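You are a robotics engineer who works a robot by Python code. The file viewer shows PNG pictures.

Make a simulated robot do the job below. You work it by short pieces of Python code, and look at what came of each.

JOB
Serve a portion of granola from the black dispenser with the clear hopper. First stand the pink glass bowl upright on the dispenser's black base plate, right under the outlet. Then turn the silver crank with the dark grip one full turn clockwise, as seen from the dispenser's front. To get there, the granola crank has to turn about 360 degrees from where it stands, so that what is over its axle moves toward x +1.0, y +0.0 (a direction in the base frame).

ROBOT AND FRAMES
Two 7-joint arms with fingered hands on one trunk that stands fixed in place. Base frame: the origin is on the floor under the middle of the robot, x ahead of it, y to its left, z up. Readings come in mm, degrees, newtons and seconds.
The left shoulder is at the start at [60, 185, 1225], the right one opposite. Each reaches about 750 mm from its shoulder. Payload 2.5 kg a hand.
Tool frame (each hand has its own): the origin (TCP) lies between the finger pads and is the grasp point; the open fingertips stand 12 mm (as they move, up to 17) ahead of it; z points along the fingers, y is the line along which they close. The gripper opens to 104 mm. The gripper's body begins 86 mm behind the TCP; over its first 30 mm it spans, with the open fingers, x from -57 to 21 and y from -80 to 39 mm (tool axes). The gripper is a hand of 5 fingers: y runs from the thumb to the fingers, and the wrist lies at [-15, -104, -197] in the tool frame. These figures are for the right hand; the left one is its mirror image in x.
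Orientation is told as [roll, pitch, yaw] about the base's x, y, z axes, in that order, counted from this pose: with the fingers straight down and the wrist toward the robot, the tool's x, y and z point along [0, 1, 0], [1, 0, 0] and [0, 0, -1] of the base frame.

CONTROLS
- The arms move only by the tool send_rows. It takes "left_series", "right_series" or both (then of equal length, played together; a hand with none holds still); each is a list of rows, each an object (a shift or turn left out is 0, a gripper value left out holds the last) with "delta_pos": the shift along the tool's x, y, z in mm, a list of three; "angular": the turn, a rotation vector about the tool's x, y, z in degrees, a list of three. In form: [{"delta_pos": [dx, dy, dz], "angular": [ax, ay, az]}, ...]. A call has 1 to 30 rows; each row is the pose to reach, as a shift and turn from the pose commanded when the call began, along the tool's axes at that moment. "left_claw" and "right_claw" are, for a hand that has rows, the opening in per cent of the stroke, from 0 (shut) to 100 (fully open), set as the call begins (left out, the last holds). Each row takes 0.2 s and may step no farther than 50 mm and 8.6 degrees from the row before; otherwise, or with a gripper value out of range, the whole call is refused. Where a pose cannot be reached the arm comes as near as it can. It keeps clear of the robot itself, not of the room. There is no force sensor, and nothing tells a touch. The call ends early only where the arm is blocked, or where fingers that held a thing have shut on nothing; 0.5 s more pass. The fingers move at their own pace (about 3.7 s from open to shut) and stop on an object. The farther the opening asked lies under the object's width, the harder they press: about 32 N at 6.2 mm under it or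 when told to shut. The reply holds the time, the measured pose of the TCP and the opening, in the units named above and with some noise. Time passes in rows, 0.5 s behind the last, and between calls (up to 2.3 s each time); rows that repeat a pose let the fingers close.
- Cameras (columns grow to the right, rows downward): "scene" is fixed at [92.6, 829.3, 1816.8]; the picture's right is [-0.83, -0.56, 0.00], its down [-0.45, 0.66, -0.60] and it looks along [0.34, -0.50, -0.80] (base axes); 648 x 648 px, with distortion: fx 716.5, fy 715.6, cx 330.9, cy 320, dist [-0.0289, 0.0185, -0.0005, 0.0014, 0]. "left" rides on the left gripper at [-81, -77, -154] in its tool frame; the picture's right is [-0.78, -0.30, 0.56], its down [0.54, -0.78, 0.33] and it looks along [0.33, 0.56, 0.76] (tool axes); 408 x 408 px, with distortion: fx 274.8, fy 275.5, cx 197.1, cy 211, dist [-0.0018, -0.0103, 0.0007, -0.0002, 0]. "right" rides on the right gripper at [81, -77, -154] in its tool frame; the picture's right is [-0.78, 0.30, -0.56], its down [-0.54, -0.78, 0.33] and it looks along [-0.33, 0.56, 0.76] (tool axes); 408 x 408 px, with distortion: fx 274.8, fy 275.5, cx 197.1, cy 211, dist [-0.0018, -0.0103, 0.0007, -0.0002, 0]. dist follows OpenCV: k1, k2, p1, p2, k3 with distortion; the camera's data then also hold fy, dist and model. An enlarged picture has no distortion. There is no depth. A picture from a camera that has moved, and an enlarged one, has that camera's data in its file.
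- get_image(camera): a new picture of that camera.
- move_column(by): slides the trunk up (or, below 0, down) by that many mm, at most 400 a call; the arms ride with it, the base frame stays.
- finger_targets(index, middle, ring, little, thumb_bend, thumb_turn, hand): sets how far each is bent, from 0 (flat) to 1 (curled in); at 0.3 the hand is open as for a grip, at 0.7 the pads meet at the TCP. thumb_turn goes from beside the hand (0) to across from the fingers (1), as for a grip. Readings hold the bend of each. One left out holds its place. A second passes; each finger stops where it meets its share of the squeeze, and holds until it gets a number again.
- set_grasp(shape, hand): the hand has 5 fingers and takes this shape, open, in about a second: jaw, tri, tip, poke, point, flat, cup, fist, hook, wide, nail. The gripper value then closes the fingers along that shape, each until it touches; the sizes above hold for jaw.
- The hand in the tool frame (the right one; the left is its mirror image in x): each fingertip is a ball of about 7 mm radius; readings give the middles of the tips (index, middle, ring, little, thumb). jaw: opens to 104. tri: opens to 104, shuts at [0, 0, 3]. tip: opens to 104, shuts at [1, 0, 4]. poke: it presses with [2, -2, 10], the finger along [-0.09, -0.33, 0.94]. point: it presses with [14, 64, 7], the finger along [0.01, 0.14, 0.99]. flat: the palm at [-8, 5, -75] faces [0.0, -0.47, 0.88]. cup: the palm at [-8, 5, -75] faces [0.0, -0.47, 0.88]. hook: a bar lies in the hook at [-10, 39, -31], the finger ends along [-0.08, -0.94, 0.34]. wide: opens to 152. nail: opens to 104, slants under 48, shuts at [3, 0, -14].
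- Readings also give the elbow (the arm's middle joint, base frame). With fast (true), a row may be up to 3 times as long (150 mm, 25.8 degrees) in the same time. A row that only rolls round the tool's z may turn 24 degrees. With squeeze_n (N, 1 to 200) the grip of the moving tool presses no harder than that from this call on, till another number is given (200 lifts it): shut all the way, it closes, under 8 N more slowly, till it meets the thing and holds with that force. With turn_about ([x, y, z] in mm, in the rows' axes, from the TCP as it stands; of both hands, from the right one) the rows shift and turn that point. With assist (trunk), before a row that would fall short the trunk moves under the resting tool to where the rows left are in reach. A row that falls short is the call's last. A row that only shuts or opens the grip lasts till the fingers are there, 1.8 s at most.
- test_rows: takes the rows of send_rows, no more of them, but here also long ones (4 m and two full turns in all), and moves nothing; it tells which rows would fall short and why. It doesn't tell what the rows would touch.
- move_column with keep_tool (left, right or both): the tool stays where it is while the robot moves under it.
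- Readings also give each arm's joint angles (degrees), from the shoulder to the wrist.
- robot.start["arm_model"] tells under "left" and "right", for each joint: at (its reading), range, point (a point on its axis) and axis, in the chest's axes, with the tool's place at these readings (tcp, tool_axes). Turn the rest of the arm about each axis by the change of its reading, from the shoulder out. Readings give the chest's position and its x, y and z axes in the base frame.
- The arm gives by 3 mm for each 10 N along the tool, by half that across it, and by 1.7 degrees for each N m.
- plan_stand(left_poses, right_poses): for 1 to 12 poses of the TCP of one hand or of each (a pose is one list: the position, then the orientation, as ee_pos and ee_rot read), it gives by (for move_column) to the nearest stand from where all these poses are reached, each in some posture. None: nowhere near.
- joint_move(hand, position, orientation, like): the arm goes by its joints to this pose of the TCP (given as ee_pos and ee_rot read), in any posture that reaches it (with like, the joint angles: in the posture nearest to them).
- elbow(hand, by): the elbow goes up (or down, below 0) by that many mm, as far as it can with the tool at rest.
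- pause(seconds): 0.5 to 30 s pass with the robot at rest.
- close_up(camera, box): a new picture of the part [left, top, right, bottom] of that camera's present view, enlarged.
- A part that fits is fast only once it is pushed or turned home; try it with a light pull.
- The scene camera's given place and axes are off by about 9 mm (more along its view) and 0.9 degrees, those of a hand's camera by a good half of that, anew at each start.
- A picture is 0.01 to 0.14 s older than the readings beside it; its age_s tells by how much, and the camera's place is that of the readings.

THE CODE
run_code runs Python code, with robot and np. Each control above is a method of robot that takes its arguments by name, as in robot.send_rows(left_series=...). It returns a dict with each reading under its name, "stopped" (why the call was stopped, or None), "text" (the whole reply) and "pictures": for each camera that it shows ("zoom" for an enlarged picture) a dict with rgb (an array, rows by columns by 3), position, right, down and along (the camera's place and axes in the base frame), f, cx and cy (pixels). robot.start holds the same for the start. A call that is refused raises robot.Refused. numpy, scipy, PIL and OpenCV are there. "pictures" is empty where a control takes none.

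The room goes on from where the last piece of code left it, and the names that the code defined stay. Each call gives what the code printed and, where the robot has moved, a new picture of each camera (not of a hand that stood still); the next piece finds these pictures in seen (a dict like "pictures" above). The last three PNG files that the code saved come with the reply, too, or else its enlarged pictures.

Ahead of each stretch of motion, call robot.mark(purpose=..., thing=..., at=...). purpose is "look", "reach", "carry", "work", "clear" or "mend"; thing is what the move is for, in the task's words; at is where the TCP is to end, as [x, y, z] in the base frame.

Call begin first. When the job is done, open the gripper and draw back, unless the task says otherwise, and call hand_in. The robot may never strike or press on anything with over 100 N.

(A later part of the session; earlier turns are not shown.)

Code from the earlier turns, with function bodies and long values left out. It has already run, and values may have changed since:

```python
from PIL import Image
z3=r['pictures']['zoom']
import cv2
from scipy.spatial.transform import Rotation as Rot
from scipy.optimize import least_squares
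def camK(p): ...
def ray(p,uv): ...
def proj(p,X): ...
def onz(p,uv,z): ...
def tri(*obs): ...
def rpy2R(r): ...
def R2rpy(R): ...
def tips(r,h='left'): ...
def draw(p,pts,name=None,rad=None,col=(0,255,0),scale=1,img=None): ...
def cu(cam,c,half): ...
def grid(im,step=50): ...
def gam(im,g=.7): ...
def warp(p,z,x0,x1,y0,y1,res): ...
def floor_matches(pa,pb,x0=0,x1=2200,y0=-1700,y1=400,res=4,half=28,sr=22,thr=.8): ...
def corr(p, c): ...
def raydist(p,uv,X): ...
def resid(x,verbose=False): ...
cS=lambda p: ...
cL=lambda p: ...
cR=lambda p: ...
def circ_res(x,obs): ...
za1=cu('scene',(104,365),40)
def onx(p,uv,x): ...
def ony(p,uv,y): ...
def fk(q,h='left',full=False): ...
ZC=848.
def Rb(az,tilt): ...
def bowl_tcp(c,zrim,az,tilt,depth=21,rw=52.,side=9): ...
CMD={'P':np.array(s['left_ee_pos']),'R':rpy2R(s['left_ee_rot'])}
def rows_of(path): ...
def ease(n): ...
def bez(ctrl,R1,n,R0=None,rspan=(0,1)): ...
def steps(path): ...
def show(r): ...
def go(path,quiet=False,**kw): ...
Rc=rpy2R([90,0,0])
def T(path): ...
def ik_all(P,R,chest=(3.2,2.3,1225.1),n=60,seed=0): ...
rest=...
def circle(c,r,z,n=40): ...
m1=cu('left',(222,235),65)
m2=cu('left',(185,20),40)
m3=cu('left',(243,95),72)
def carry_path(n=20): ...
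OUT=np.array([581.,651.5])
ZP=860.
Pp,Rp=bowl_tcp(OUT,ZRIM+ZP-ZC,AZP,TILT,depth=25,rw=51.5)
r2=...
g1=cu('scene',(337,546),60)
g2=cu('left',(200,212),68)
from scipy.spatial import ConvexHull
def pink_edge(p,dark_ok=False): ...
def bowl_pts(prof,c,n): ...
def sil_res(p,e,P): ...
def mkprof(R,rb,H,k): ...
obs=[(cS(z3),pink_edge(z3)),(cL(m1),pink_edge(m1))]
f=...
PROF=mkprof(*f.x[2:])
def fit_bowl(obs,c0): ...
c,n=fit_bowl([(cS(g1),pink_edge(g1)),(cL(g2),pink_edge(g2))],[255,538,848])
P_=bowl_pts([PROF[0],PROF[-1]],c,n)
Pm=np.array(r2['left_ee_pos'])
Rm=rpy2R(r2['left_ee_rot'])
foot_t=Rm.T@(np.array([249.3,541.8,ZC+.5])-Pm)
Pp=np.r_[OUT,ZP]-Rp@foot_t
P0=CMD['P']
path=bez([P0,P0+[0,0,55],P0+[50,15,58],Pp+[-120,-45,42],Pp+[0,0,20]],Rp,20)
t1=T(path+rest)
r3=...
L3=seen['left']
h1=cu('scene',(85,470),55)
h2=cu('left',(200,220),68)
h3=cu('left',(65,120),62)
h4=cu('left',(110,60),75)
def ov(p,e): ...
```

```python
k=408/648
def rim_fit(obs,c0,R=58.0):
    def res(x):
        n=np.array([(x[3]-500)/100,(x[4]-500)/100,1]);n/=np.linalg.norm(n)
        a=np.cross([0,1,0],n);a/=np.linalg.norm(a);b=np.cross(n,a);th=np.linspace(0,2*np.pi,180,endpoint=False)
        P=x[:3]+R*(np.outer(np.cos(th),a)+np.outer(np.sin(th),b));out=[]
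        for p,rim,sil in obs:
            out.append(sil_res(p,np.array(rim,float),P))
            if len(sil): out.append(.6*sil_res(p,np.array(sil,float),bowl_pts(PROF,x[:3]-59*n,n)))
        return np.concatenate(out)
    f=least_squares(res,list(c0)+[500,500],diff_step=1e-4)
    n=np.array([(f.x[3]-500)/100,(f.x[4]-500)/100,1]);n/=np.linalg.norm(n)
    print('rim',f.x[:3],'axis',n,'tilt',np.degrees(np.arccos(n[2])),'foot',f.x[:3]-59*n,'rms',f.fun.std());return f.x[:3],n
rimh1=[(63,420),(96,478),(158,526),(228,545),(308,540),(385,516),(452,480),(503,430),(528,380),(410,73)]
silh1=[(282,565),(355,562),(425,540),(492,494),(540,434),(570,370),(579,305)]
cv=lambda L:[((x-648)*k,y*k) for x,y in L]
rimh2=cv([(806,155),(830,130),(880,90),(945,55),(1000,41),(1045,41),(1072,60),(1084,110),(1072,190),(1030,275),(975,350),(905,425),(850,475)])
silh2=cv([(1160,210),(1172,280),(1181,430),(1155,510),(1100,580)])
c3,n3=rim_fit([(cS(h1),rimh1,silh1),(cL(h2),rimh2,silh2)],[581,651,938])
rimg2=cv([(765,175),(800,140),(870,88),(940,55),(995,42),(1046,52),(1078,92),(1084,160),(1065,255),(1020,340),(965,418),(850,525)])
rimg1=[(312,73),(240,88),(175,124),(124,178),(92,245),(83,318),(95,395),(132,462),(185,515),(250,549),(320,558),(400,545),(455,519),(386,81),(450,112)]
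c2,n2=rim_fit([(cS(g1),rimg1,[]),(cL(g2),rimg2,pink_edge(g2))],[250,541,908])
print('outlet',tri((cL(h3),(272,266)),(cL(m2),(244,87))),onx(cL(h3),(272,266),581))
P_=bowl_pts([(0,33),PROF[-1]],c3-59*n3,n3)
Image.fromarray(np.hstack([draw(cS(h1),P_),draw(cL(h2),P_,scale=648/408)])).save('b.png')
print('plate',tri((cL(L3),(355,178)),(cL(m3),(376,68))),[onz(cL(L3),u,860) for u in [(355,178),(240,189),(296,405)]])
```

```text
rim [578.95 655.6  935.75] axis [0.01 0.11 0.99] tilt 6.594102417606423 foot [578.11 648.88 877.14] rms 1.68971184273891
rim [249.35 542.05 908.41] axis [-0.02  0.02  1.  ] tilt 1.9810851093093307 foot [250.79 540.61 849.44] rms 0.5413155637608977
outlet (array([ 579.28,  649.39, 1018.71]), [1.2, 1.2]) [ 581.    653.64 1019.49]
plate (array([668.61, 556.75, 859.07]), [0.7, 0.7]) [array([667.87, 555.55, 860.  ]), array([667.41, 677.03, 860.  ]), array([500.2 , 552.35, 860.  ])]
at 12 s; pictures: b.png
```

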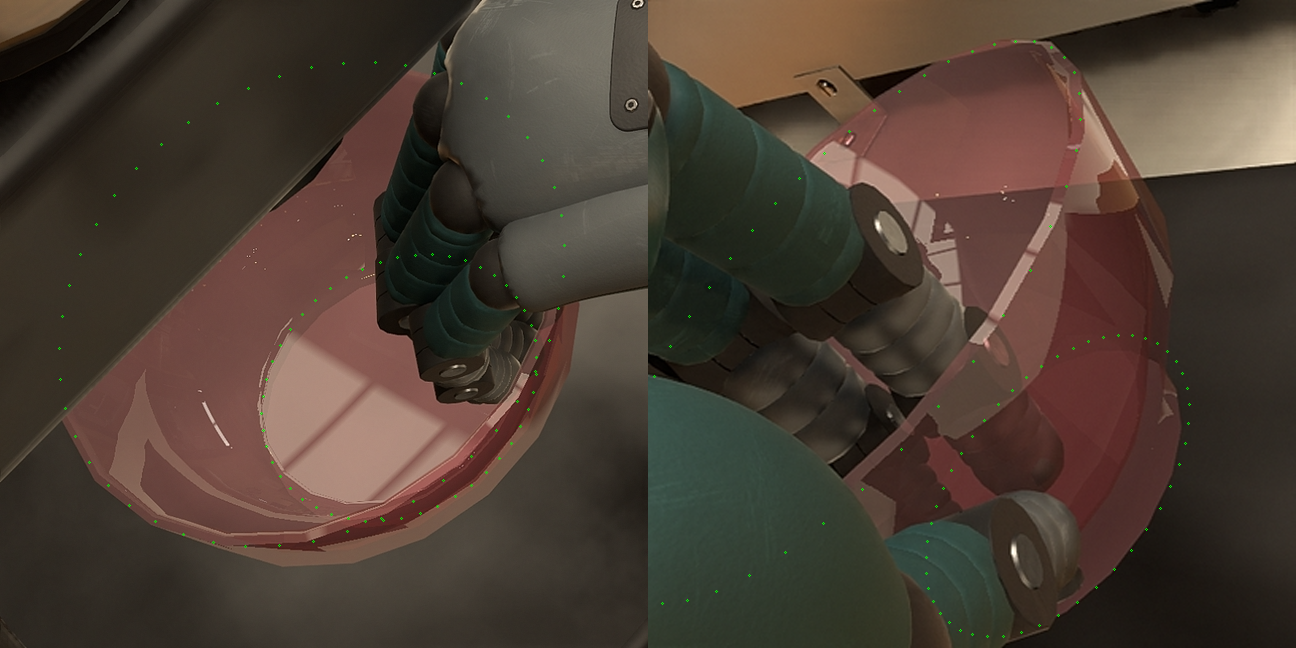

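```python
def rebase(r): CMD['P'],CMD['R']=np.array(r['left_ee_pos']),rpy2R(r['left_ee_rot'])
rebase(r3)
foot=c3-59*n3
ax=np.cross(n3,[0,0,1]);dR=Rot.from_rotvec(ax/np.linalg.norm(ax)*np.radians(5.5)).as_matrix()
Pset=np.array([581,651.5,859.3])+dR@(CMD['P']-foot);Rset=dR@CMD['R']
path=bez([CMD['P'],Pset],Rset,6,rspan=(0,.8));print(Pset,R2rpy(Rset),T(path))
robot.mark(purpose='carry',thing='pink glass bowl',at=[float(v) for v in Pset])
r4=go(path)
j1=cu('scene',(85,470),55);j2=cu('left',(200,220),68)
P_=bowl_pts([(0,32),(59,58)],np.r_[OUT,ZP],[0,0,1])
Image.fromarray(np.hstack([draw(cS(j1),P_,img=gam(j1['rgb'])),draw(cL(j2),P_,scale=648/408)])).save('b.png')
```

```text
[552.39 607.46 898.71] [  4.07 -24.    38.67] every row is in reach
stopped None
time 13.7
left_ee_pos [553.1, 605.3, 900.4]
left_ee_rot [4.0, -24.1, 38.7]
left_opening 1.3
left_bend [0.67, 0.71, 0.69, 0.67, 0.7, 1.0]
left_fingertips [[-6.2, 10.2, 4.4], [13.4, 4.5, 2.6], [26.8, 9.3, 0.5], [41.8, 14.7, -12.8], [-2.4, -3.8, 0.9]]
left_joint angles [72.1, 58.0, -112.4, 43.4, 18.0, -20.2, 102.4]
left_elbow [208.3, 406.0, 1166.6]
chest position [4.3, 2.9, 1225.2]
cmd [552.39 607.46 898.71] [  4.07 -24.    38.67]
at 14 s; pictures: scene, left, b.png
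```

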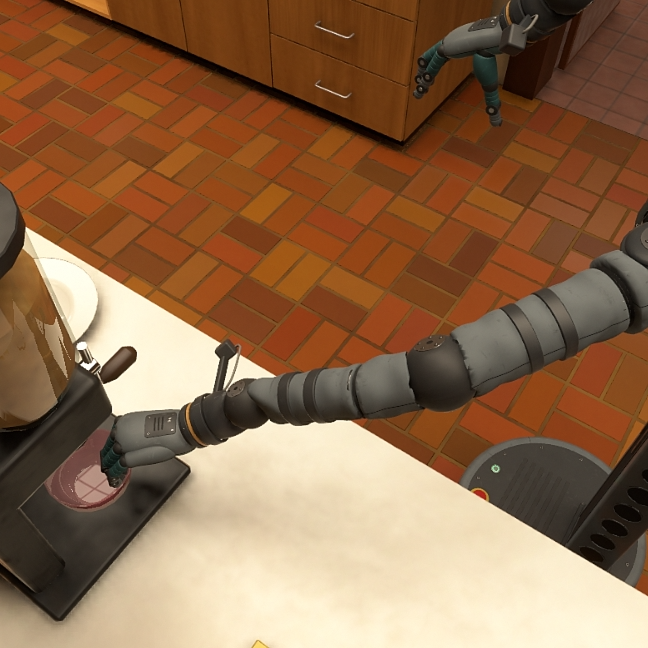

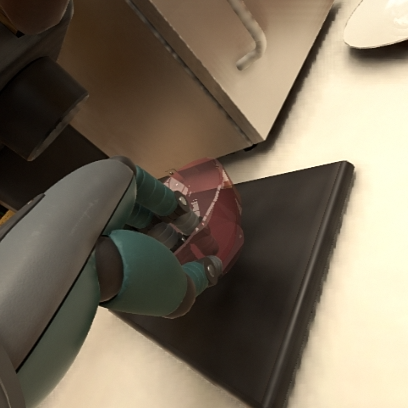

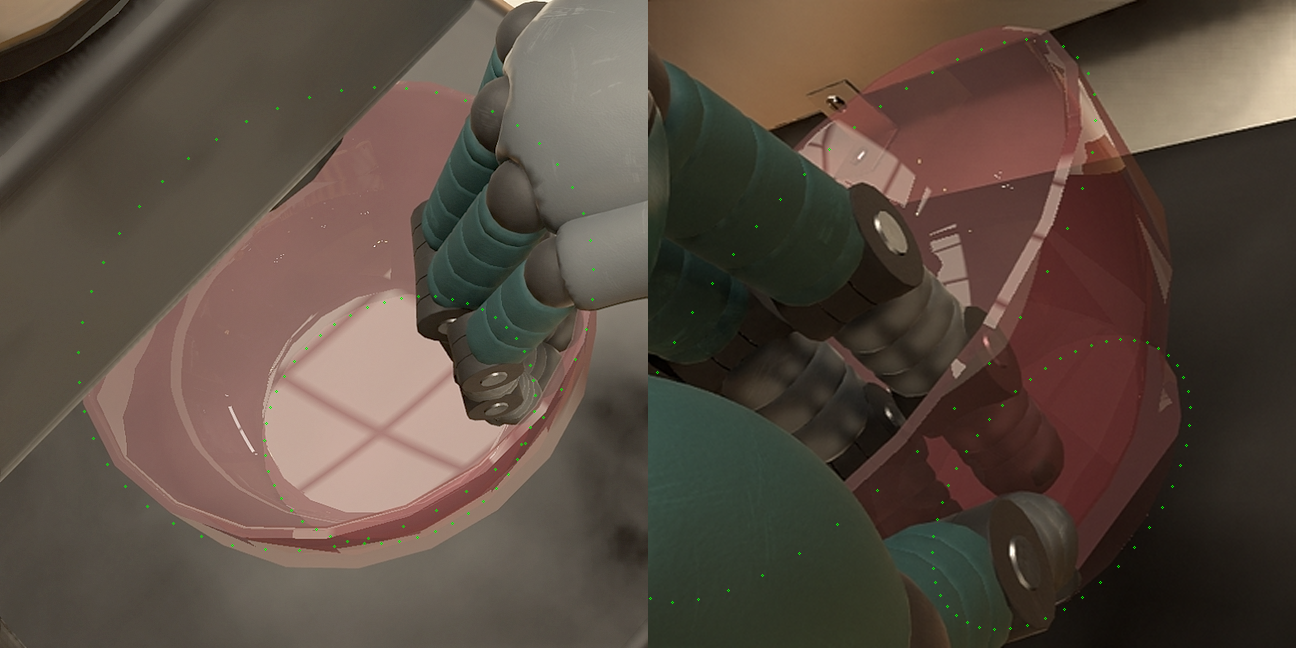

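```python
L4=seen['left']
# crank grip: barrel along y
def grip_pts(x,z,y0,y1,R,r0,d0,r1,d1):
    th=np.linspace(0,2*np.pi,24,endpoint=False)
    return np.vstack([np.stack([x+r*np.cos(th),np.full(24,y),z+r*np.sin(th)],1) for y,r in [(y0,r0),(y0-d0,R),(y1+d1,R),(y1,r1)]])
gS=np.array([(288,392),(312,332),(390,252),(468,178),(495,171),(543,171),(570,188),(591,217),(587,287),(505,365),(427,437),(330,477)],float)
gL=np.array([(82,0),(70,45),(92,130),(110,160),(135,171),(200,171),(228,160),(280,110),(340,58),(378,22),(392,0)],float)
def gres(x):
    P=grip_pts(*x);return np.r_[sil_res(cS(za1),gS,P),sil_res(cL(h4),gL,P),(x[5:]-[7,10,7,6])*.05]
f=least_squares(gres,[581,1049,581,524,12,7,10,7,6],diff_step=1e-4);print(f.x,f.fun.std());GR=f.x
def hand_spheres(op):
    h=op/2+7
    S=[(-6,h,4,8),(11,h,4,8),(27,h,0,8),(42,h+3,-12,8),(0,-h,3,9),(0,-h-10,-25,11),(-5,-40,-60,16),(-81,-77,-154,26),(-45,-75,-154,10),(15,-104,-197,36),(15,-70,-150,38),(15,-25,-110,35)]
    for x in (-10,10,28,46): S+=[(x,h*.6+32,-32,11),(x,25,-75,13),(x,-5,-100,15)]
    return np.array(S,float)
def seg(p,a,b):
    a,b=np.array(a,float),np.array(b,float);t=np.clip((p-a)@(b-a)/((b-a)@(b-a)),0,1);return np.linalg.norm(p-a-np.outer(t,b-a),axis=1)
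def box(p,lo,hi): return np.linalg.norm(np.maximum(0,np.maximum(np.array(lo)-p,p-np.array(hi))),axis=1)
def clear(P,R,op):
    S=hand_spheres(op);p=P+S[:,:3]@R.T;rr=np.linalg.norm(p[:,:2]-OUT,axis=1)
    d={'grip':seg(p,(581,535,1049),(581,581,1049))-13,'rod':seg(p,(581,587,1045),(581,587,1128))-12,'head':box(p,(533,605,1050),(630,810,1130)),
       'outlet':np.hypot(np.maximum(rr-30,0),np.maximum(1017-p[:,2],0)),'rim':np.hypot(rr-56,p[:,2]-917)-2,'plate':p[:,2]-860,'hopper':np.hypot(np.maximum(rr-80,0),np.maximum(1140-p[:,2],0))}
    return {k:int((v-S[:,3]).min()) for k,v in d.items()}
rebase(r4);P0=CMD['P'];zt=CMD['R'][:,2]
Ppc=np.array([581,492,1047.])
path5=bez([P0,P0-70*zt,P0-70*zt+[-25,-20,0],[520,470,960],[575,465,1040],Ppc],Rc,25,rspan=(.18,1))
print(steps(path5))
for P,R in path5[1::2]: print(P,clear(P,R,40))
print(T(path5+rest[4:]))
```

```text
[ 580.36 1049.37  581.8   524.74   12.13    5.78   15.42    6.09    6.91] 0.4585148244387914
(np.float64(15.137289880715446), np.float64(6.704676932596014))
[551.58 603.6  905.25] {'grip': 44, 'rod': 42, 'head': 41, 'outlet': 31, 'rim': 10, 'plate': 22, 'hopper': 114}
[547.04 598.51 917.82] {'grip': 35, 'rod': 33, 'head': 39, 'outlet': 29, 'rim': 5, 'plate': 35, 'hopper': 104}
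[540.01 589.44 933.4 ] {'grip': 27, 'rod': 27, 'head': 25, 'outlet': 23, 'rim': 13, 'plate': 50, 'hopper': 95}
[532.39 574.8  947.72] {'grip': 22, 'rod': 29, 'head': 21, 'outlet': 19, 'rim': 29, 'plate': 64, 'hopper': 93}
[527.53 553.5  959.7 ] {'grip': 21, 'rod': 23, 'head': 19, 'outlet': 34, 'rim': 50, 'plate': 77, 'hopper': 85}
[528.77 527.69 971.83] {'grip': 9, 'rod': 27, 'head': 42, 'outlet': 64, 'rim': 76, 'plate': 90, 'hopper': 90}
[537.25 503.2  987.26] {'grip': 4, 'rod': 52, 'head': 74, 'outlet': 92, 'rim': 103, 'plate': 107, 'hopper': 91}
[ 550.69  486.48 1006.16] {'grip': 16, 'rod': 66, 'head': 96, 'outlet': 112, 'rim': 127, 'plate': 98, 'hopper': 100}
[ 564.46  480.33 1024.75] {'grip': 24, 'rod': 77, 'head': 107, 'outlet': 123, 'rim': 143, 'plate': 92, 'hopper': 103}
[ 574.43  482.43 1038.27] {'grip': 28, 'rod': 79, 'head': 108, 'outlet': 125, 'rim': 151, 'plate': 88, 'hopper': 102}
[ 579.38  487.68 1044.94] {'grip': 28, 'rod': 77, 'head': 104, 'outlet': 122, 'rim': 152, 'plate': 83, 'hopper': 99}
[ 580.87  491.47 1046.85] {'grip': 26, 'rod': 75, 'head': 101, 'outlet': 120, 'rim': 150, 'plate': 80, 'hopper': 97}
every row is in reach
at 14 s; pictures: scene
```

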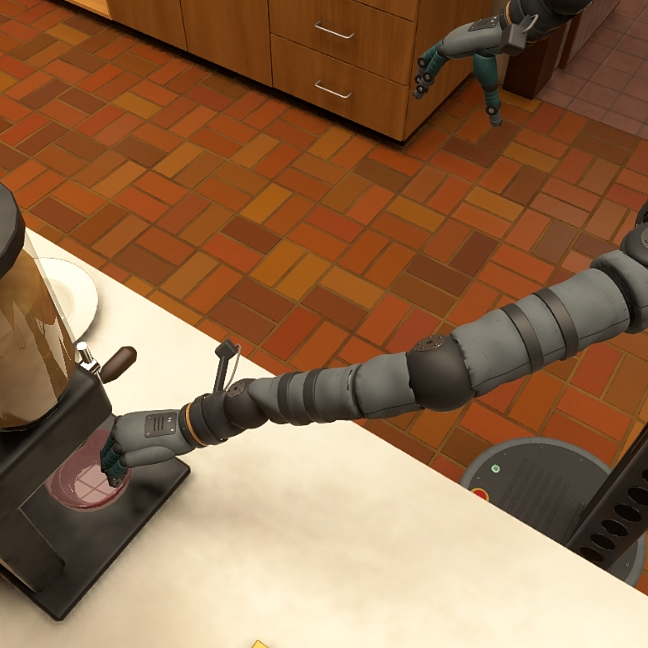

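```python
Ppc=np.array([580.5,495,1047.])
path5=bez([P0,P0-72*zt,P0-72*zt+[-45,-20,-3],[480,455,950],[570,440,1035],Ppc],Rc,25,rspan=(.18,1))
print(steps(path5))
cl=[clear(P,R,46) for P,R in path5];mn={k:min(c[k] for c in cl) for k in cl[0]};print(mn,[c['rim'] for c in cl[:8]])
t1=T(path5+rest[4:]);print(t1)
if t1.startswith('every') and min(mn['grip'],mn['head'],mn['outlet'],mn['rod'])>=18:
    robot.mark(purpose='clear',thing='pink glass bowl',at=[float(v) for v in P0])
    r=go([(CMD['P'],CMD['R'])],left_claw=38)
    robot.mark(purpose='reach',thing='silver crank with the dark grip',at=[580.5,548.,1047.])
    r5=go(path5,left_claw=46)
```

```text
(np.float64(16.303872004200425), np.float64(6.704676932596014))
{'grip': 23, 'rod': 29, 'head': 23, 'outlet': 21, 'rim': 8, 'plate': 17, 'hopper': 91} [13, 11, 9, 8, 10, 15, 22, 31]
every row is in reach
stopped None
time 15.7
left_ee_pos [553.3, 605.4, 896.8]
left_ee_rot [4.0, -24.1, 38.6]
left_opening 38.9
left_bend [0.54, 0.55, 0.55, 0.55, 0.55, 1.0]
left_fingertips [[-5.2, 27.2, 4.5], [11.7, 26.1, 4.1], [28.2, 26.7, -0.1], [41.9, 29.7, -11.8], [0.1, -27.1, 3.2]]
left_joint angles [71.8, 57.6, -112.5, 42.8, 18.2, -19.9, 102.4]
left_elbow [208.5, 402.0, 1169.2]
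chest position [4.1, 2.6, 1225.4]
cmd [553.1 605.3 900.4] [  4.  -24.1  38.7]
stopped None
time 21.4
left_ee_pos [580.1, 494.8, 1044.5]
left_ee_rot [90.0, 0.1, 0.0]
left_opening 46.7
left_bend [0.51, 0.51, 0.52, 0.52, 0.53, 1.0]
left_fingertips [[-6.4, 31.1, 4.3], [10.9, 31.5, 3.8], [28.0, 32.2, 0.4], [42.0, 33.6, -11.3], [0.1, -32.2, 2.9]]
left_joint angles [86.2, 43.3, -123.2, 68.4, 3.4, -77.9, 35.0]
left_elbow [268.3, 356.2, 1198.8]
chest position [4.6, 2.3, 1225.6]
cmd [ 580.5  495.  1047. ] [90.  0.  0.]
at 21 s; pictures: scene, left
```

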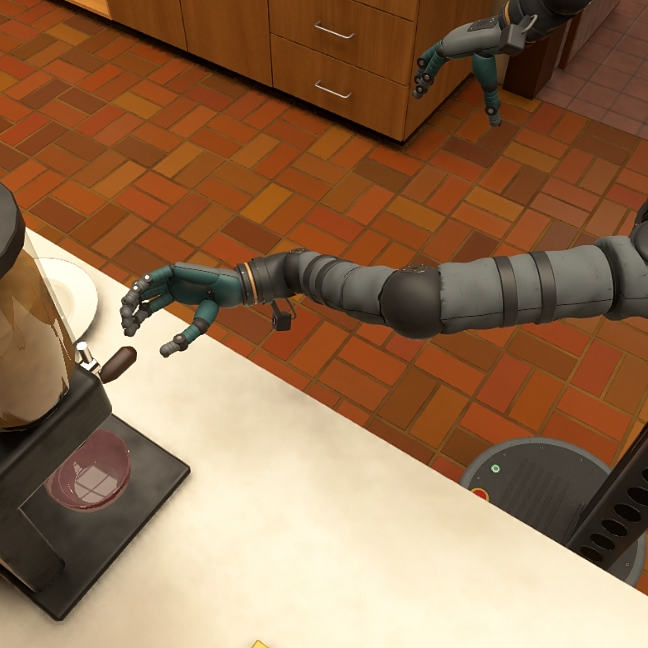

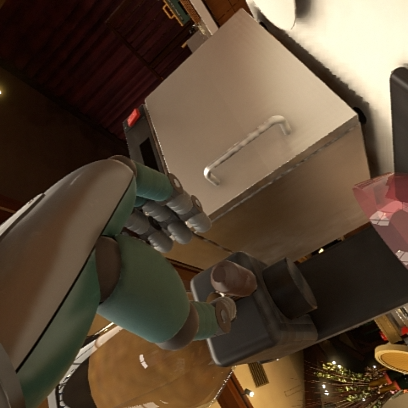

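```python
L5=seen['left'];S5=seen['scene']
k1=cu('scene',(85,470),55);k2=cu('left',(235,290),50);k3=cu('scene',(128,340),60);k4=cu('scene',(92,362),24)
P_=bowl_pts([(0,32),(59,58)],np.r_[OUT,ZP],[0,0,1])
a=draw(cS(k1),P_,img=grid(gam(k1['rgb'])))
b=draw(cL(k2),grip_pts(*GR),img=grid(gam(k2['rgb'],.5)));b=draw(cL(k2),tips(r5),rad=7,img=b)
Image.fromarray(np.hstack([a,cv2.resize(b,(648,648),interpolation=cv2.INTER_CUBIC)])).save('a.png')
a=draw(cS(k3),grip_pts(*GR));a=draw(cS(k3),tips(r5),rad=7,img=a)
Image.fromarray(np.hstack([a,grid(k4['rgb'])])).save('b.png')
```

```text
at 21 s; pictures: a.png, b.png
```

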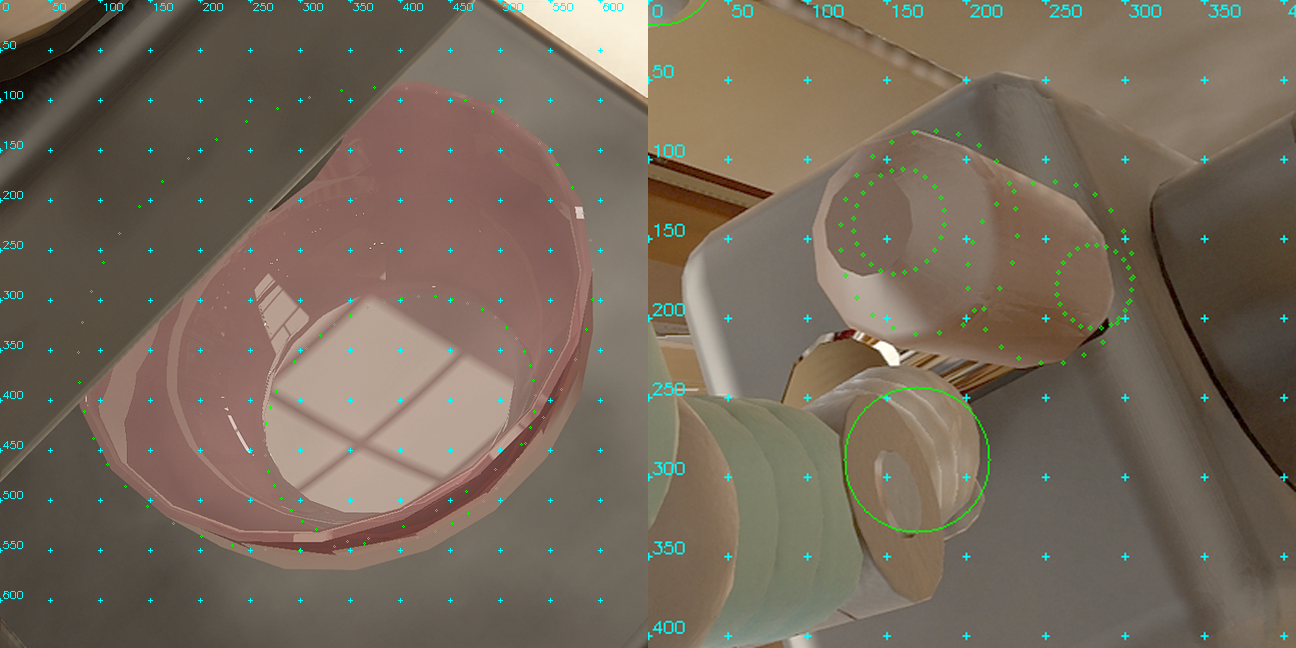

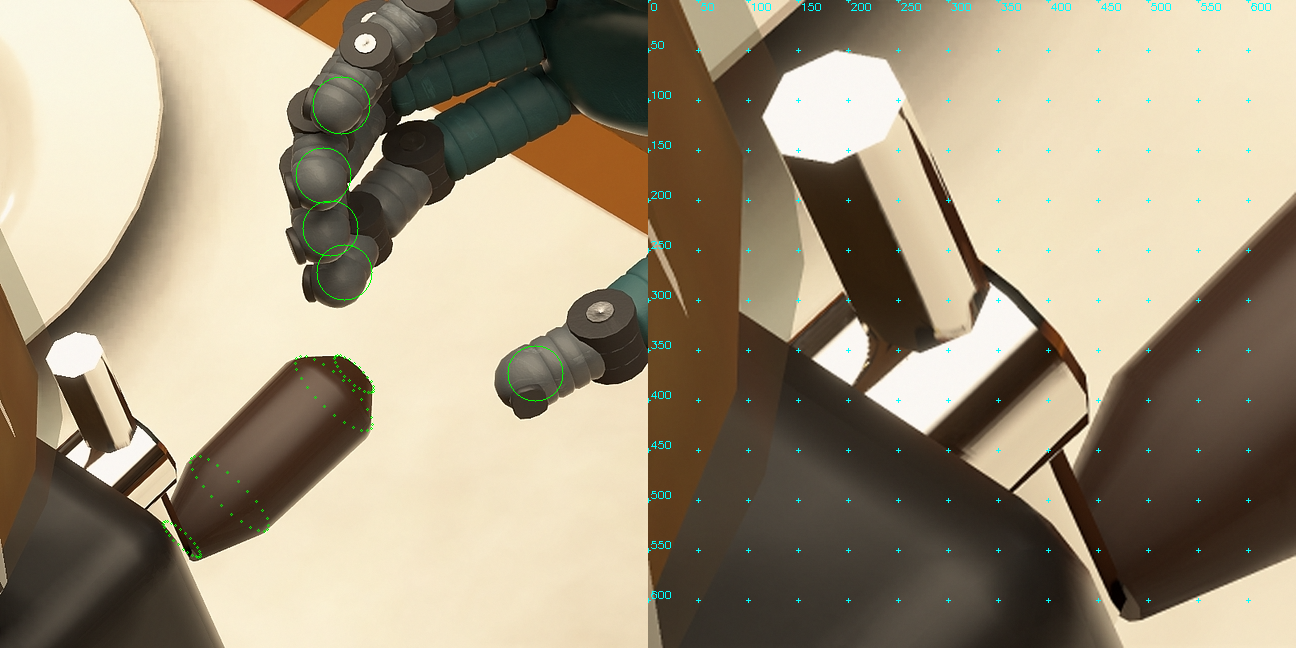

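```python
gL5=np.array(cv([(814,225),(828,178),(870,148),(915,131),(955,137),(1015,165),(1075,198),(1103,235),(1114,280),(1108,318),(1068,358),(1020,364),(960,351),(890,334),(850,314),(820,268)]))
def gres(x):
    P=grip_pts(*x);return np.r_[sil_res(cS(za1),gS,P),.4*sil_res(cL(h4),gL,P),sil_res(cL(k2),gL5,P),(x[5:]-[7,10,7,6])*.05]
f=least_squares(gres,GR,diff_step=1e-4);print('grip',f.x,f.fun.std());GR=f.x
print('end face',onx(cL(k2),(139,140),GR[0]),ony(cL(k2),(139,140),GR[3]))
hS=np.array([(337,263),(377,292),(414,333),(437,378),(441,422),(364,490),(195,293),(140,343)],float)
hL=np.array(cv([(783,398),(798,357),(828,334),(852,329)]))
def cyl(x,z,r,y0,y1):
    th=np.linspace(0,2*np.pi,36,endpoint=False);return np.vstack([np.stack([x+r*np.cos(th),np.full(36,y),z+r*np.sin(th)],1) for y in (y0,y1)])
def hres(x):
    P=cyl(x[0],x[1],x[2],x[3],x[3]+30);return np.r_[sil_res(cS(k4),hS,P),sil_res(cL(k2),hL,P)]
f=least_squares(hres,[580,1090,12,578],diff_step=1e-4);print('hub',f.x,f.fun)
f2=least_squares(lambda x:hres(np.r_[GR[0],x])[:8],[1090,12,578],diff_step=1e-4);print('hub at grip x',f2.x,f2.fun)
print('rod top',onx(cS(k4),(186,107),GR[0]),'rod foot',onx(cS(k4),(271,298),GR[0]))
q=cu('left',(222,298),20);Image.fromarray(cv2.resize(draw(cL(q),cyl(GR[0],*f2.x,f2.x[2]+1),img=grid(gam(q['rgb'],.6))),(816,816),interpolation=cv2.INTER_CUBIC)).save('a.png')
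```

```text
grip [ 579.8  1050.12  582.19  524.06   12.16    5.33   17.53    2.99    3.37] 0.6669251603006572
end face [ 579.8   519.65 1050.63] [ 581.59  524.06 1052.63]
hub [ 580.03 1090.43   12.03  581.13] [-0.63 -0.2  -0.24 -0.77  0.37  0.04 -1.31 -1.27  1.66  1.49  0.46 -0.33]
hub at grip x [1089.6    11.52  581.3 ] [-0.06  0.3   0.19 -0.45  0.22 -0.12 -0.03  0.01]
rod top [ 579.8   587.26 1130.29] rod foot [ 579.8   587.4  1101.08]
at 21 s; pictures: a.png
```

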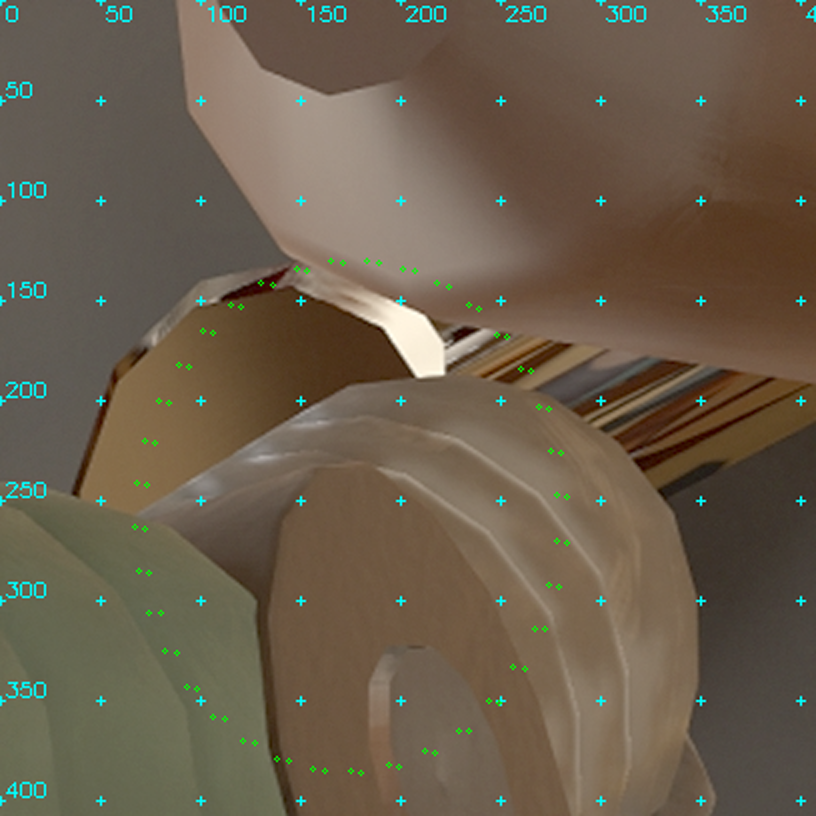

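```python
print('hub face (left cam)',ony(cL(q),(128,260),579))
rebase(r5)
Pk=np.array([580.,550.,1049.5])
path=bez([CMD['P'],[580,520,1049.5],Pk],Rc,6)
def arc(a0,a1,n,P=None,r=40.,prof=None):
    P=Pk if P is None else P
    t=ease(n) if prof is None else prof
    return [(P+[-r*np.sin(a),0,r-r*np.cos(a)],Rc) for a in np.radians(a0+(a1-a0)*t)]
t1=T(path+arc(0,370,24,prof=np.arange(1,25)/24));print(t1)
if t1.startswith('every'):
    robot.mark(purpose='reach',thing='silver crank with the dark grip',at=[float(v) for v in Pk])
    r=go(path,left_claw=40)
    if r['stopped'] is None:
        r6=go([(Pk,Rc)],left_claw=0,squeeze_n=22)
        w1=cu('scene',(112,350),50);w2=cu('left',(200,245),60)
        Image.fromarray(np.hstack([gam(w1['rgb']),cv2.resize(gam(w2['rgb'],.6),(648,648),interpolation=cv2.INTER_CUBIC)])).save('a.png')
```

```text
hub face (left cam) [ 580.54  579.   1092.83]
every row is in reach
stopped None
time 22.9
left_ee_pos [581.2, 549.9, 1050.4]
left_ee_rot [90.0, 0.1, 0.0]
left_opening 41.2
left_bend [0.54, 0.55, 0.54, 0.54, 0.54, 1.0]
left_fingertips [[-6.2, 27.9, 3.8], [10.8, 26.7, 3.8], [28.7, 28.7, 0.3], [42.1, 31.5, -12.5], [-0.6, -29.8, 2.9]]
left_joint angles [85.6, 47.1, -122.6, 61.5, 0.9, -68.1, 35.6]
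left_elbow [255.2, 374.2, 1200.3]
chest position [4.5, 2.6, 1225.6]
cmd [ 580.   550.  1049.5] [90.  0. -0.]
stopped None
time 25.0
left_ee_pos [580.9, 549.8, 1050.3]
left_ee_rot [90.0, 0.1, 0.0]
left_opening 17.3
left_bend [0.64, 0.66, 0.69, 0.69, 0.61, 1.0]
left_fingertips [[-6.1, 15.0, 4.3], [11.0, 13.0, 2.4], [27.6, 9.4, -0.2], [41.2, 10.5, -12.0], [0.5, -17.7, 2.5]]
left_joint angles [85.6, 47.2, -122.6, 61.6, 0.9, -68.1, 35.7]
left_elbow [254.4, 374.4, 1199.3]
chest position [4.3, 2.6, 1225.6]
cmd [ 580.   550.  1049.5] [90.  0.  0.]
at 25 s; pictures: scene, left, a.png
```

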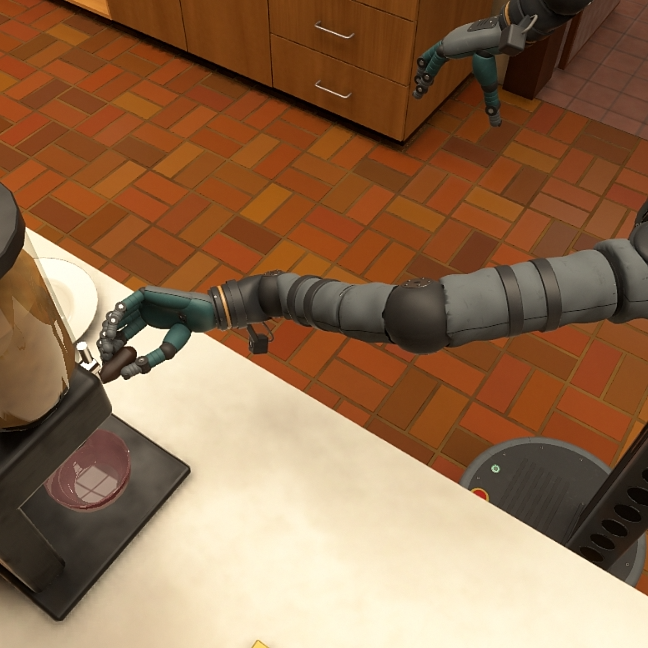

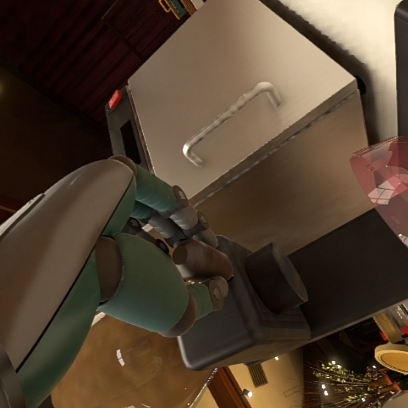

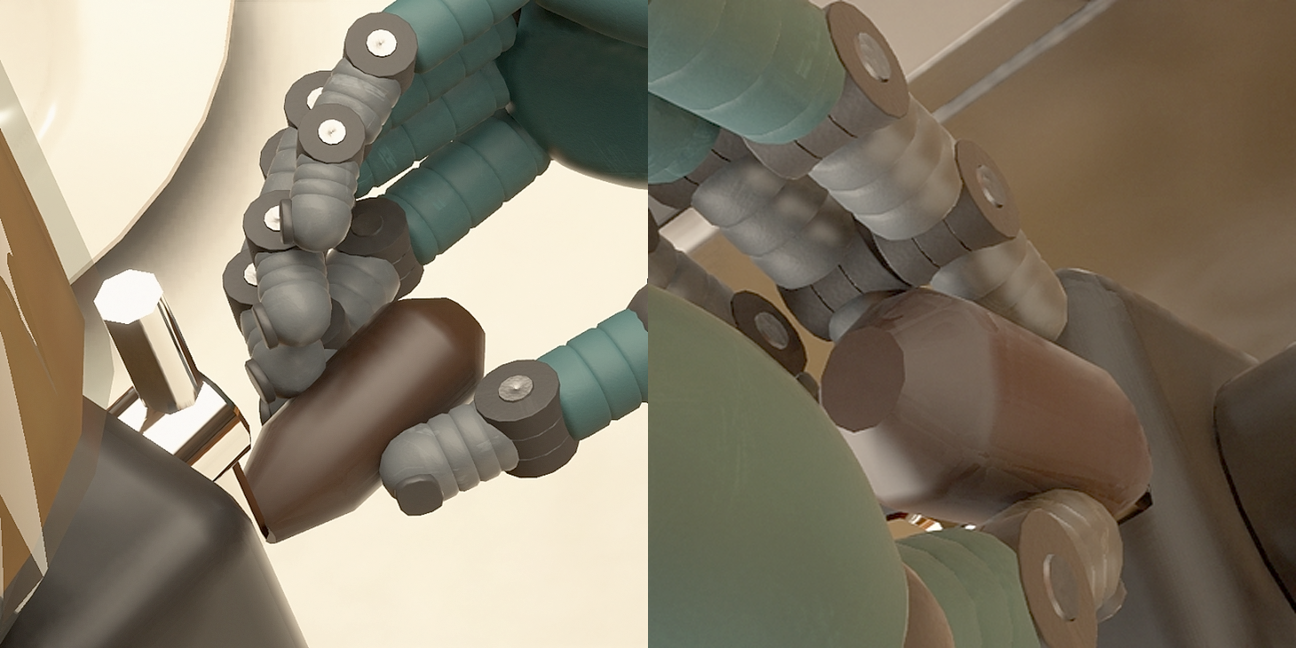

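```python
path=arc(0,90,9)
robot.mark(purpose='work',thing='silver crank with the dark grip',at=[float(v) for v in path[-1][0]])
r7=go(path)
AX=np.array([579.8,587.3,1090.])
def crank_view(a):
    w1=cu('scene',(112,350),50);w2=cu('left',(200,245),60)
    pts=[AX+40.3*np.array([np.sin(t),0,np.cos(t)])*sg for t in np.radians([a]) for sg in (1,-1)]
    Image.fromarray(np.hstack([draw(cS(w1),pts,rad=1,img=grid(gam(w1['rgb']))),cv2.resize(gam(w2['rgb'],.6),(648,648),interpolation=cv2.INTER_CUBIC)])).save('a.png');return w1,w2
w7=crank_view(90)
```

```text
time: 27.3
left_ee_pos: [540.7, 549.9, 1088.1]
left_ee_rot: [90.0, 0.1, 0.0]
left_opening: 3.6
left_shape: jaw
left_bend: [0.69, 0.72, 0.71, 0.71, 0.69, 1.0]
left_fingertips: [[-5.5, 8.3, 4.0], [10.9, 2.9, 1.0], [27.6, 4.1, 0.3], [42.9, 5.9, -12.7], [-1.0, 2.5, -2.6]]
left_joint angles: [93.6, 59.3, -121.9, 81.4, -1.7, -75.0, 29.2]
left_elbow: [211.9, 408.4, 1223.3]
right_ee_pos: [403.8, 20.1, 1195.5]
right_ee_rot: [0.0, 0.2, 0.0]
right_opening: 104.0
right_shape: jaw
right_bend: [0.3, 0.3, 0.3, 0.3, 0.3, 0.97]
right_fingertips: [[6.8, 58.2, 3.2], [-10.9, 58.4, 4.2], [-28.0, 59.5, -0.3], [-42.4, 57.4, -19.0], [-0.3, -58.8, 2.0]]
right_joint angles: [122.0, 18.5, -85.9, 106.8, -93.9, 93.7, -92.0]
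right_elbow: [280.9, -253.6, 1368.4]
left joints allow a turn about the tool's z of: [90.0, -70.0]
trunk travel left (down, up): [-781.0, 69.0]
chest position: [4.3, 2.7, 1225.6]
chest axes: [[1.0, 0.0003, -0.004], [-0.0003, 1.0, -0.0019], [0.004, 0.0019, 1.0]]
stopped in row 9 (left hand): the held thing left the tool; the commanded pose is now the measured one
stopped stopped in row 9 (left hand): the held thing left the tool; the commanded pose is now the measured one
time 27.3
left_ee_pos [540.7, 549.9, 1088.1]
left_ee_rot [90.0, 0.1, 0.0]
left_opening 3.6
left_bend [0.69, 0.72, 0.71, 0.71, 0.69, 1.0]
left_fingertips [[-5.5, 8.3, 4.0], [10.9, 2.9, 1.0], [27.6, 4.1, 0.3], [42.9, 5.9, -12.7], [-1.0, 2.5, -2.6]]
left_joint angles [93.6, 59.3, -121.9, 81.4, -1.7, -75.0, 29.2]
left_elbow [211.9, 408.4, 1223.3]
chest position [4.3, 2.7, 1225.6]
cmd [ 540.7  549.9 1088.1] [90.   0.1  0. ]
at 27 s; pictures: scene, left, a.png
```

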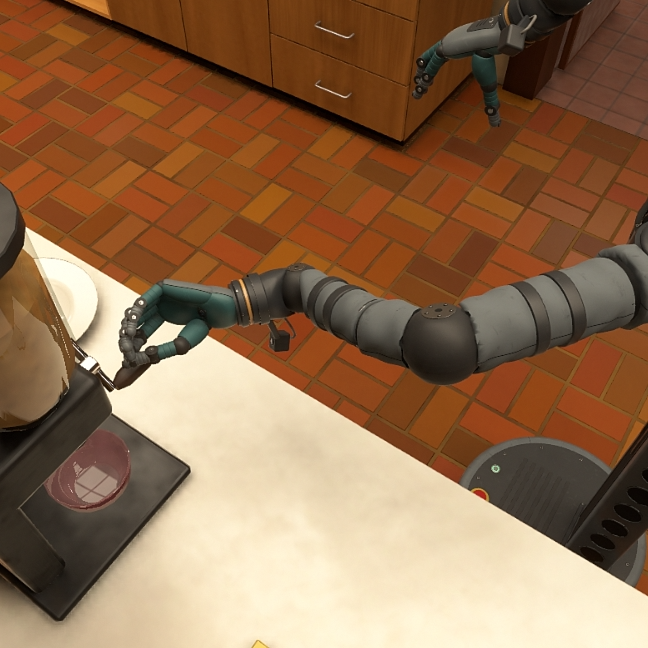

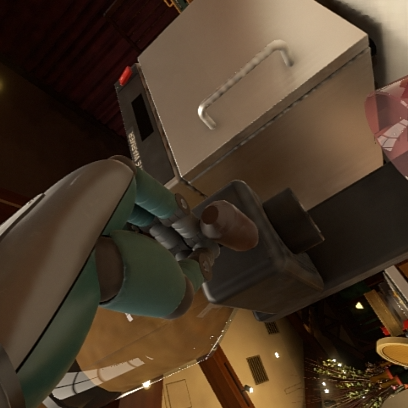

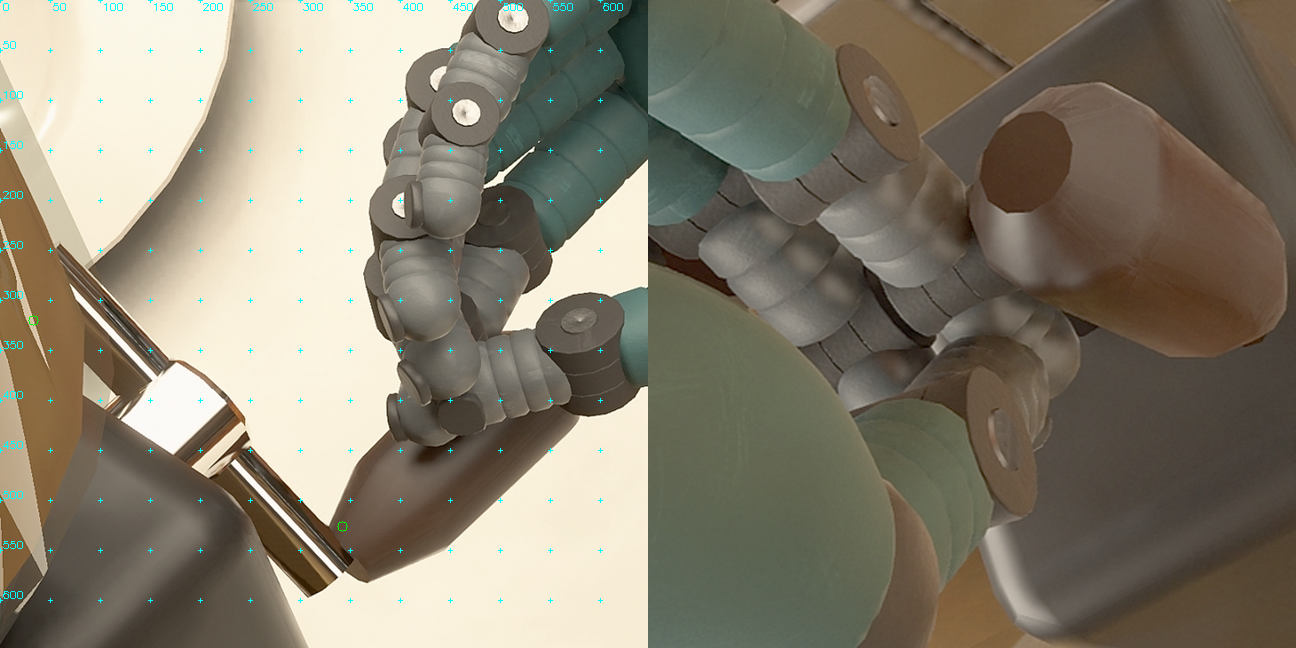

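```python
w71,w72=w7
e7=cu('left',(210,215),14)
def face_poly(p,seed,tol=5):
    im=cv2.GaussianBlur(gam(p['rgb'],.6),(0,0),1.0);m=np.zeros((im.shape[0]+2,im.shape[1]+2),np.uint8)
    cv2.floodFill(im.copy(),m,seed,0,(tol,)*3,(tol,)*3,cv2.FLOODFILL_FIXED_RANGE|cv2.FLOODFILL_MASK_ONLY|4)
    return m[1:-1,1:-1]
def stretch(im):
    im=im.astype(float);lo,hi=np.percentile(im,2),np.percentile(im,90);return np.clip((im-lo)/(hi-lo)*255,0,255).astype(np.uint8)
A_=cv2.resize(stretch(w2['rgb'][190:290,85:185]),(600,600),interpolation=cv2.INTER_CUBIC)
B_=cv2.resize(stretch(w72['rgb'][52:152,188:288]),(600,600),interpolation=cv2.INTER_CUBIC)
Image.fromarray(np.hstack([grid(A_),grid(B_)])).save('a.png')
for u in [(322,585),(130,335),(60,245),(275,515)]:
    X=ony(cS(w71),u,587.3)-AX;print(X,np.degrees(np.arctan2(-X[0],-X[2])),np.linalg.norm(X))
X=ony(cL(w72),cv([(1026,162)])[0],524)-[581.3,524,1092.7];print('grip',X,np.degrees(np.arctan2(-X[0],-X[2])),np.linalg.norm(X))
S7=seen['scene']
d=np.abs(S7['rgb'].astype(int)-S5['rgb'].astype(int)).max(2);Image.fromarray(np.clip(d*4,0,255).astype(np.uint8)).save('b.png')
```

```text
[-24.02   0.   -35.55] 34.04567403834682 42.90951412926187
[ 5.71  0.   23.61] -166.4131068042122 24.28491660271345
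[16.12  0.   43.43] -159.6373937864271 46.32961657132085
[-17.93   0.   -16.23] 47.85476147339654 24.18754369452552
grip [-27.26   0.   -28.48] 43.740406493555774 39.423488794270014
at 27 s; pictures: a.png, b.png
```

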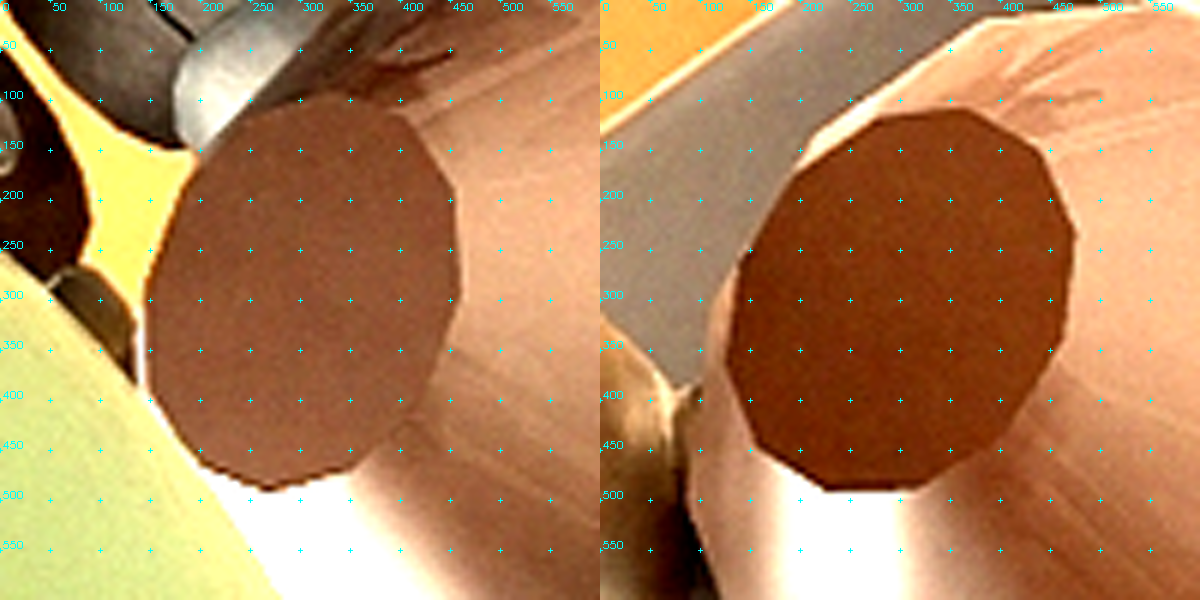

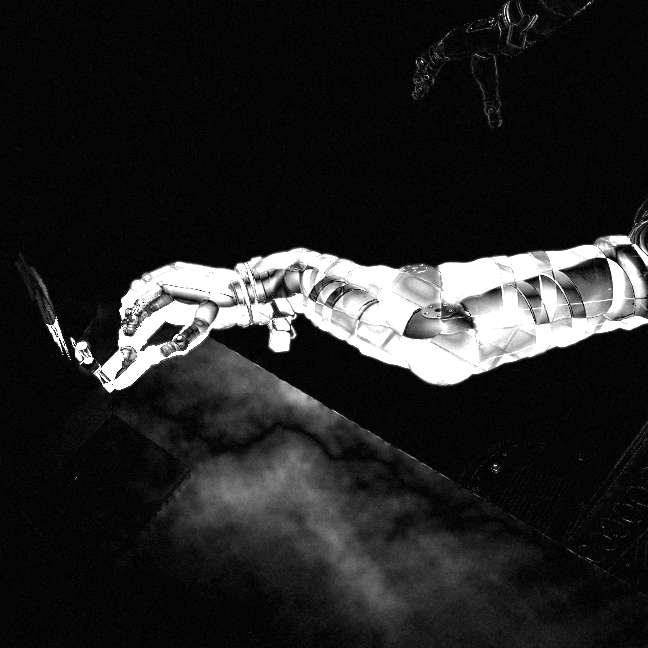

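```python
def polyang(p,pts,ox,oy):
    X=np.array([ony(cL(p),(ox+(u+.5)/6-.5,oy+(v+.5)/6-.5),524) for u,v in pts])[:,[0,2]]
    f=least_squares(lambda c:np.linalg.norm(X-c[:2],axis=1)-c[2],np.r_[X.mean(0),5])
    D=X-f.x[:2];a=np.degrees(np.arctan2(D[:,0],D[:,1]))
    print(f.x,a%30,np.degrees(np.angle(np.exp(12j*np.radians(a)).mean()))/12)
polyang(w2,[(403,116),(454,188),(461,290),(430,392),(354,467),(270,492),(195,463),(148,390),(147,290),(186,187)],85,190)
polyang(w72,[(365,107),(440,152),(476,237),(465,338),(405,435),(315,491),(225,490),(155,445),(126,360),(140,262),(195,175),(275,118)],188,52)
gS7=np.array([(330,520),(357,463),(385,436),(577,421),(510,485),(448,546),(368,581)],float)
f=least_squares(lambda a:sil_res(cS(w71),gS7,grip_pts(AX[0]-40*np.sin(np.radians(a[0])),AX[2]-40*np.cos(np.radians(a[0])),*GR[2:])),[44.],diff_step=1e-3);print(f.x,f.fun)
v1=cu('scene',(92,365),32)
def rod(a,r=5.6,L=40.3):
    u=np.array([np.sin(np.radians(a)),0,np.cos(np.radians(a))]);w=np.cross([0,1,0],u);th=np.linspace(0,2*np.pi,16,endpoint=False)
    return np.vstack([AX+sg*L*u+r*(np.outer(np.cos(th),w)+np.outer(np.sin(th),[0,1,0])) for sg in (1,-1)])
im=draw(cS(v1),rod(44));im=draw(cS(v1),rod(36),img=im,col=(255,0,0));Image.fromarray(im).save('a.png')
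```

```text
[ 583.73 1053.81    6.07] [28.17 28.6  28.8  28.12 29.6  29.72 29.87 29.65 29.44  1.49] -0.6588204644536392
[ 554.2  1064.31    6.1 ] [14.25 15.32 15.74 15.11 16.14 16.74 16.79 16.45 16.06 15.64 15.09 14.34] -14.358459037032366
[43.74] [ 0.77  0.46 -0.78  0.16 -0.19  0.81  0.88]
at 27 s; pictures: a.png
```

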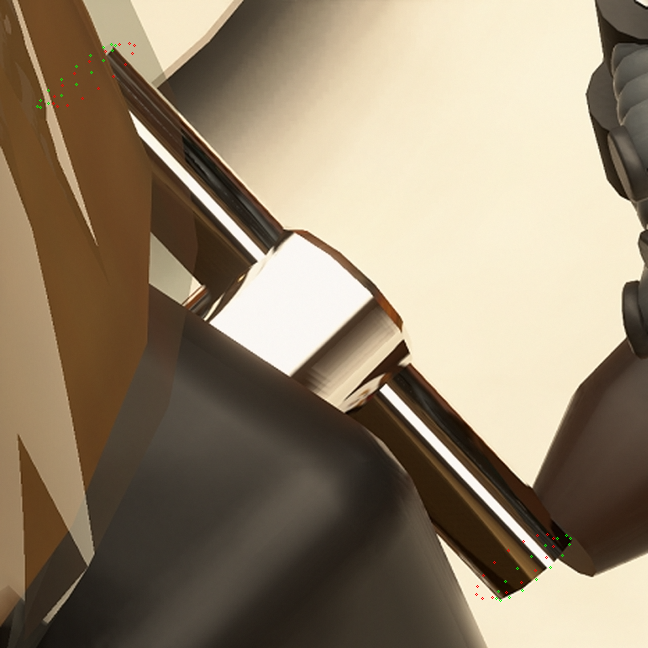

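```python
Rf=rpy2R([90,0,8]);TIP=np.array([-14,63,0.]);C=np.array([580.3,1090.7])
def fpose(a,y,r=45.):
    a=np.radians(a);return np.array([C[0]-r*np.sin(a),y,C[1]-r*np.cos(a)])-Rf@TIP,Rf
P0=CMD['P'];Pe,_=fpose(10,500)
path=bez([P0,P0+[0,-40,6],[P0[0]-8,492,1085],Pe],Rf,7,rspan=(.3,1))
t1=T(path+[fpose(10,548)]+[fpose(a,548) for a in range(30,361,20)]);print(t1,steps(path))
if t1.startswith('every'):
    robot.mark(purpose='mend',thing='silver crank with the dark grip',at=[float(v) for v in Pe])
    r=go(path,squeeze_n=200)
    if r['stopped'] is None:
        r8=robot.set_grasp(shape='point',hand='left');show(r8)
        u1=cu('scene',(170,325),80)
        draw(cS(u1),tips(r8),'a.png',7,img=grid(gam(u1['rgb'])))
```

```text
every row is in reach (np.float64(17.01769279114439), np.float64(2.5432947368576495))
stopped None
time 29.2
left_ee_pos [510.3, 491.5, 1062.0]
left_ee_rot [89.9, -0.1, 8.1]
left_opening 0.4
left_bend [0.7, 0.71, 0.71, 0.71, 0.67, 1.0]
left_fingertips [[-6.3, 3.7, 3.6], [10.7, 2.0, 3.1], [27.6, 4.1, 0.3], [42.6, 5.3, -11.2], [0.7, -2.2, -0.8]]
left_joint angles [87.5, 52.4, -118.5, 86.6, 3.0, -95.0, 30.9]
left_elbow [237.5, 387.0, 1206.3]
chest position [4.3, 2.4, 1225.6]
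cmd [ 510.1   491.23 1060.38] [90.  0.  8.]
stopped None
time 30.8
left_ee_pos [510.4, 491.4, 1062.3]
left_ee_rot [89.9, -0.2, 8.1]
left_opening 0.0
left_bend [0.25, 0.96, 0.98, 0.96, 0.96, 0.56]
left_fingertips [[-14.5, 66.9, -1.6], [9.9, -7.2, -51.5], [25.6, -9.8, -59.7], [37.0, -11.2, -61.2], [-19.4, 32.6, -26.5]]
left_joint angles [87.5, 52.4, -118.4, 86.6, 3.0, -95.0, 30.8]
left_elbow [237.5, 387.0, 1206.3]
chest position [4.2, 2.4, 1225.6]
at 31 s; pictures: scene, left, a.png
```

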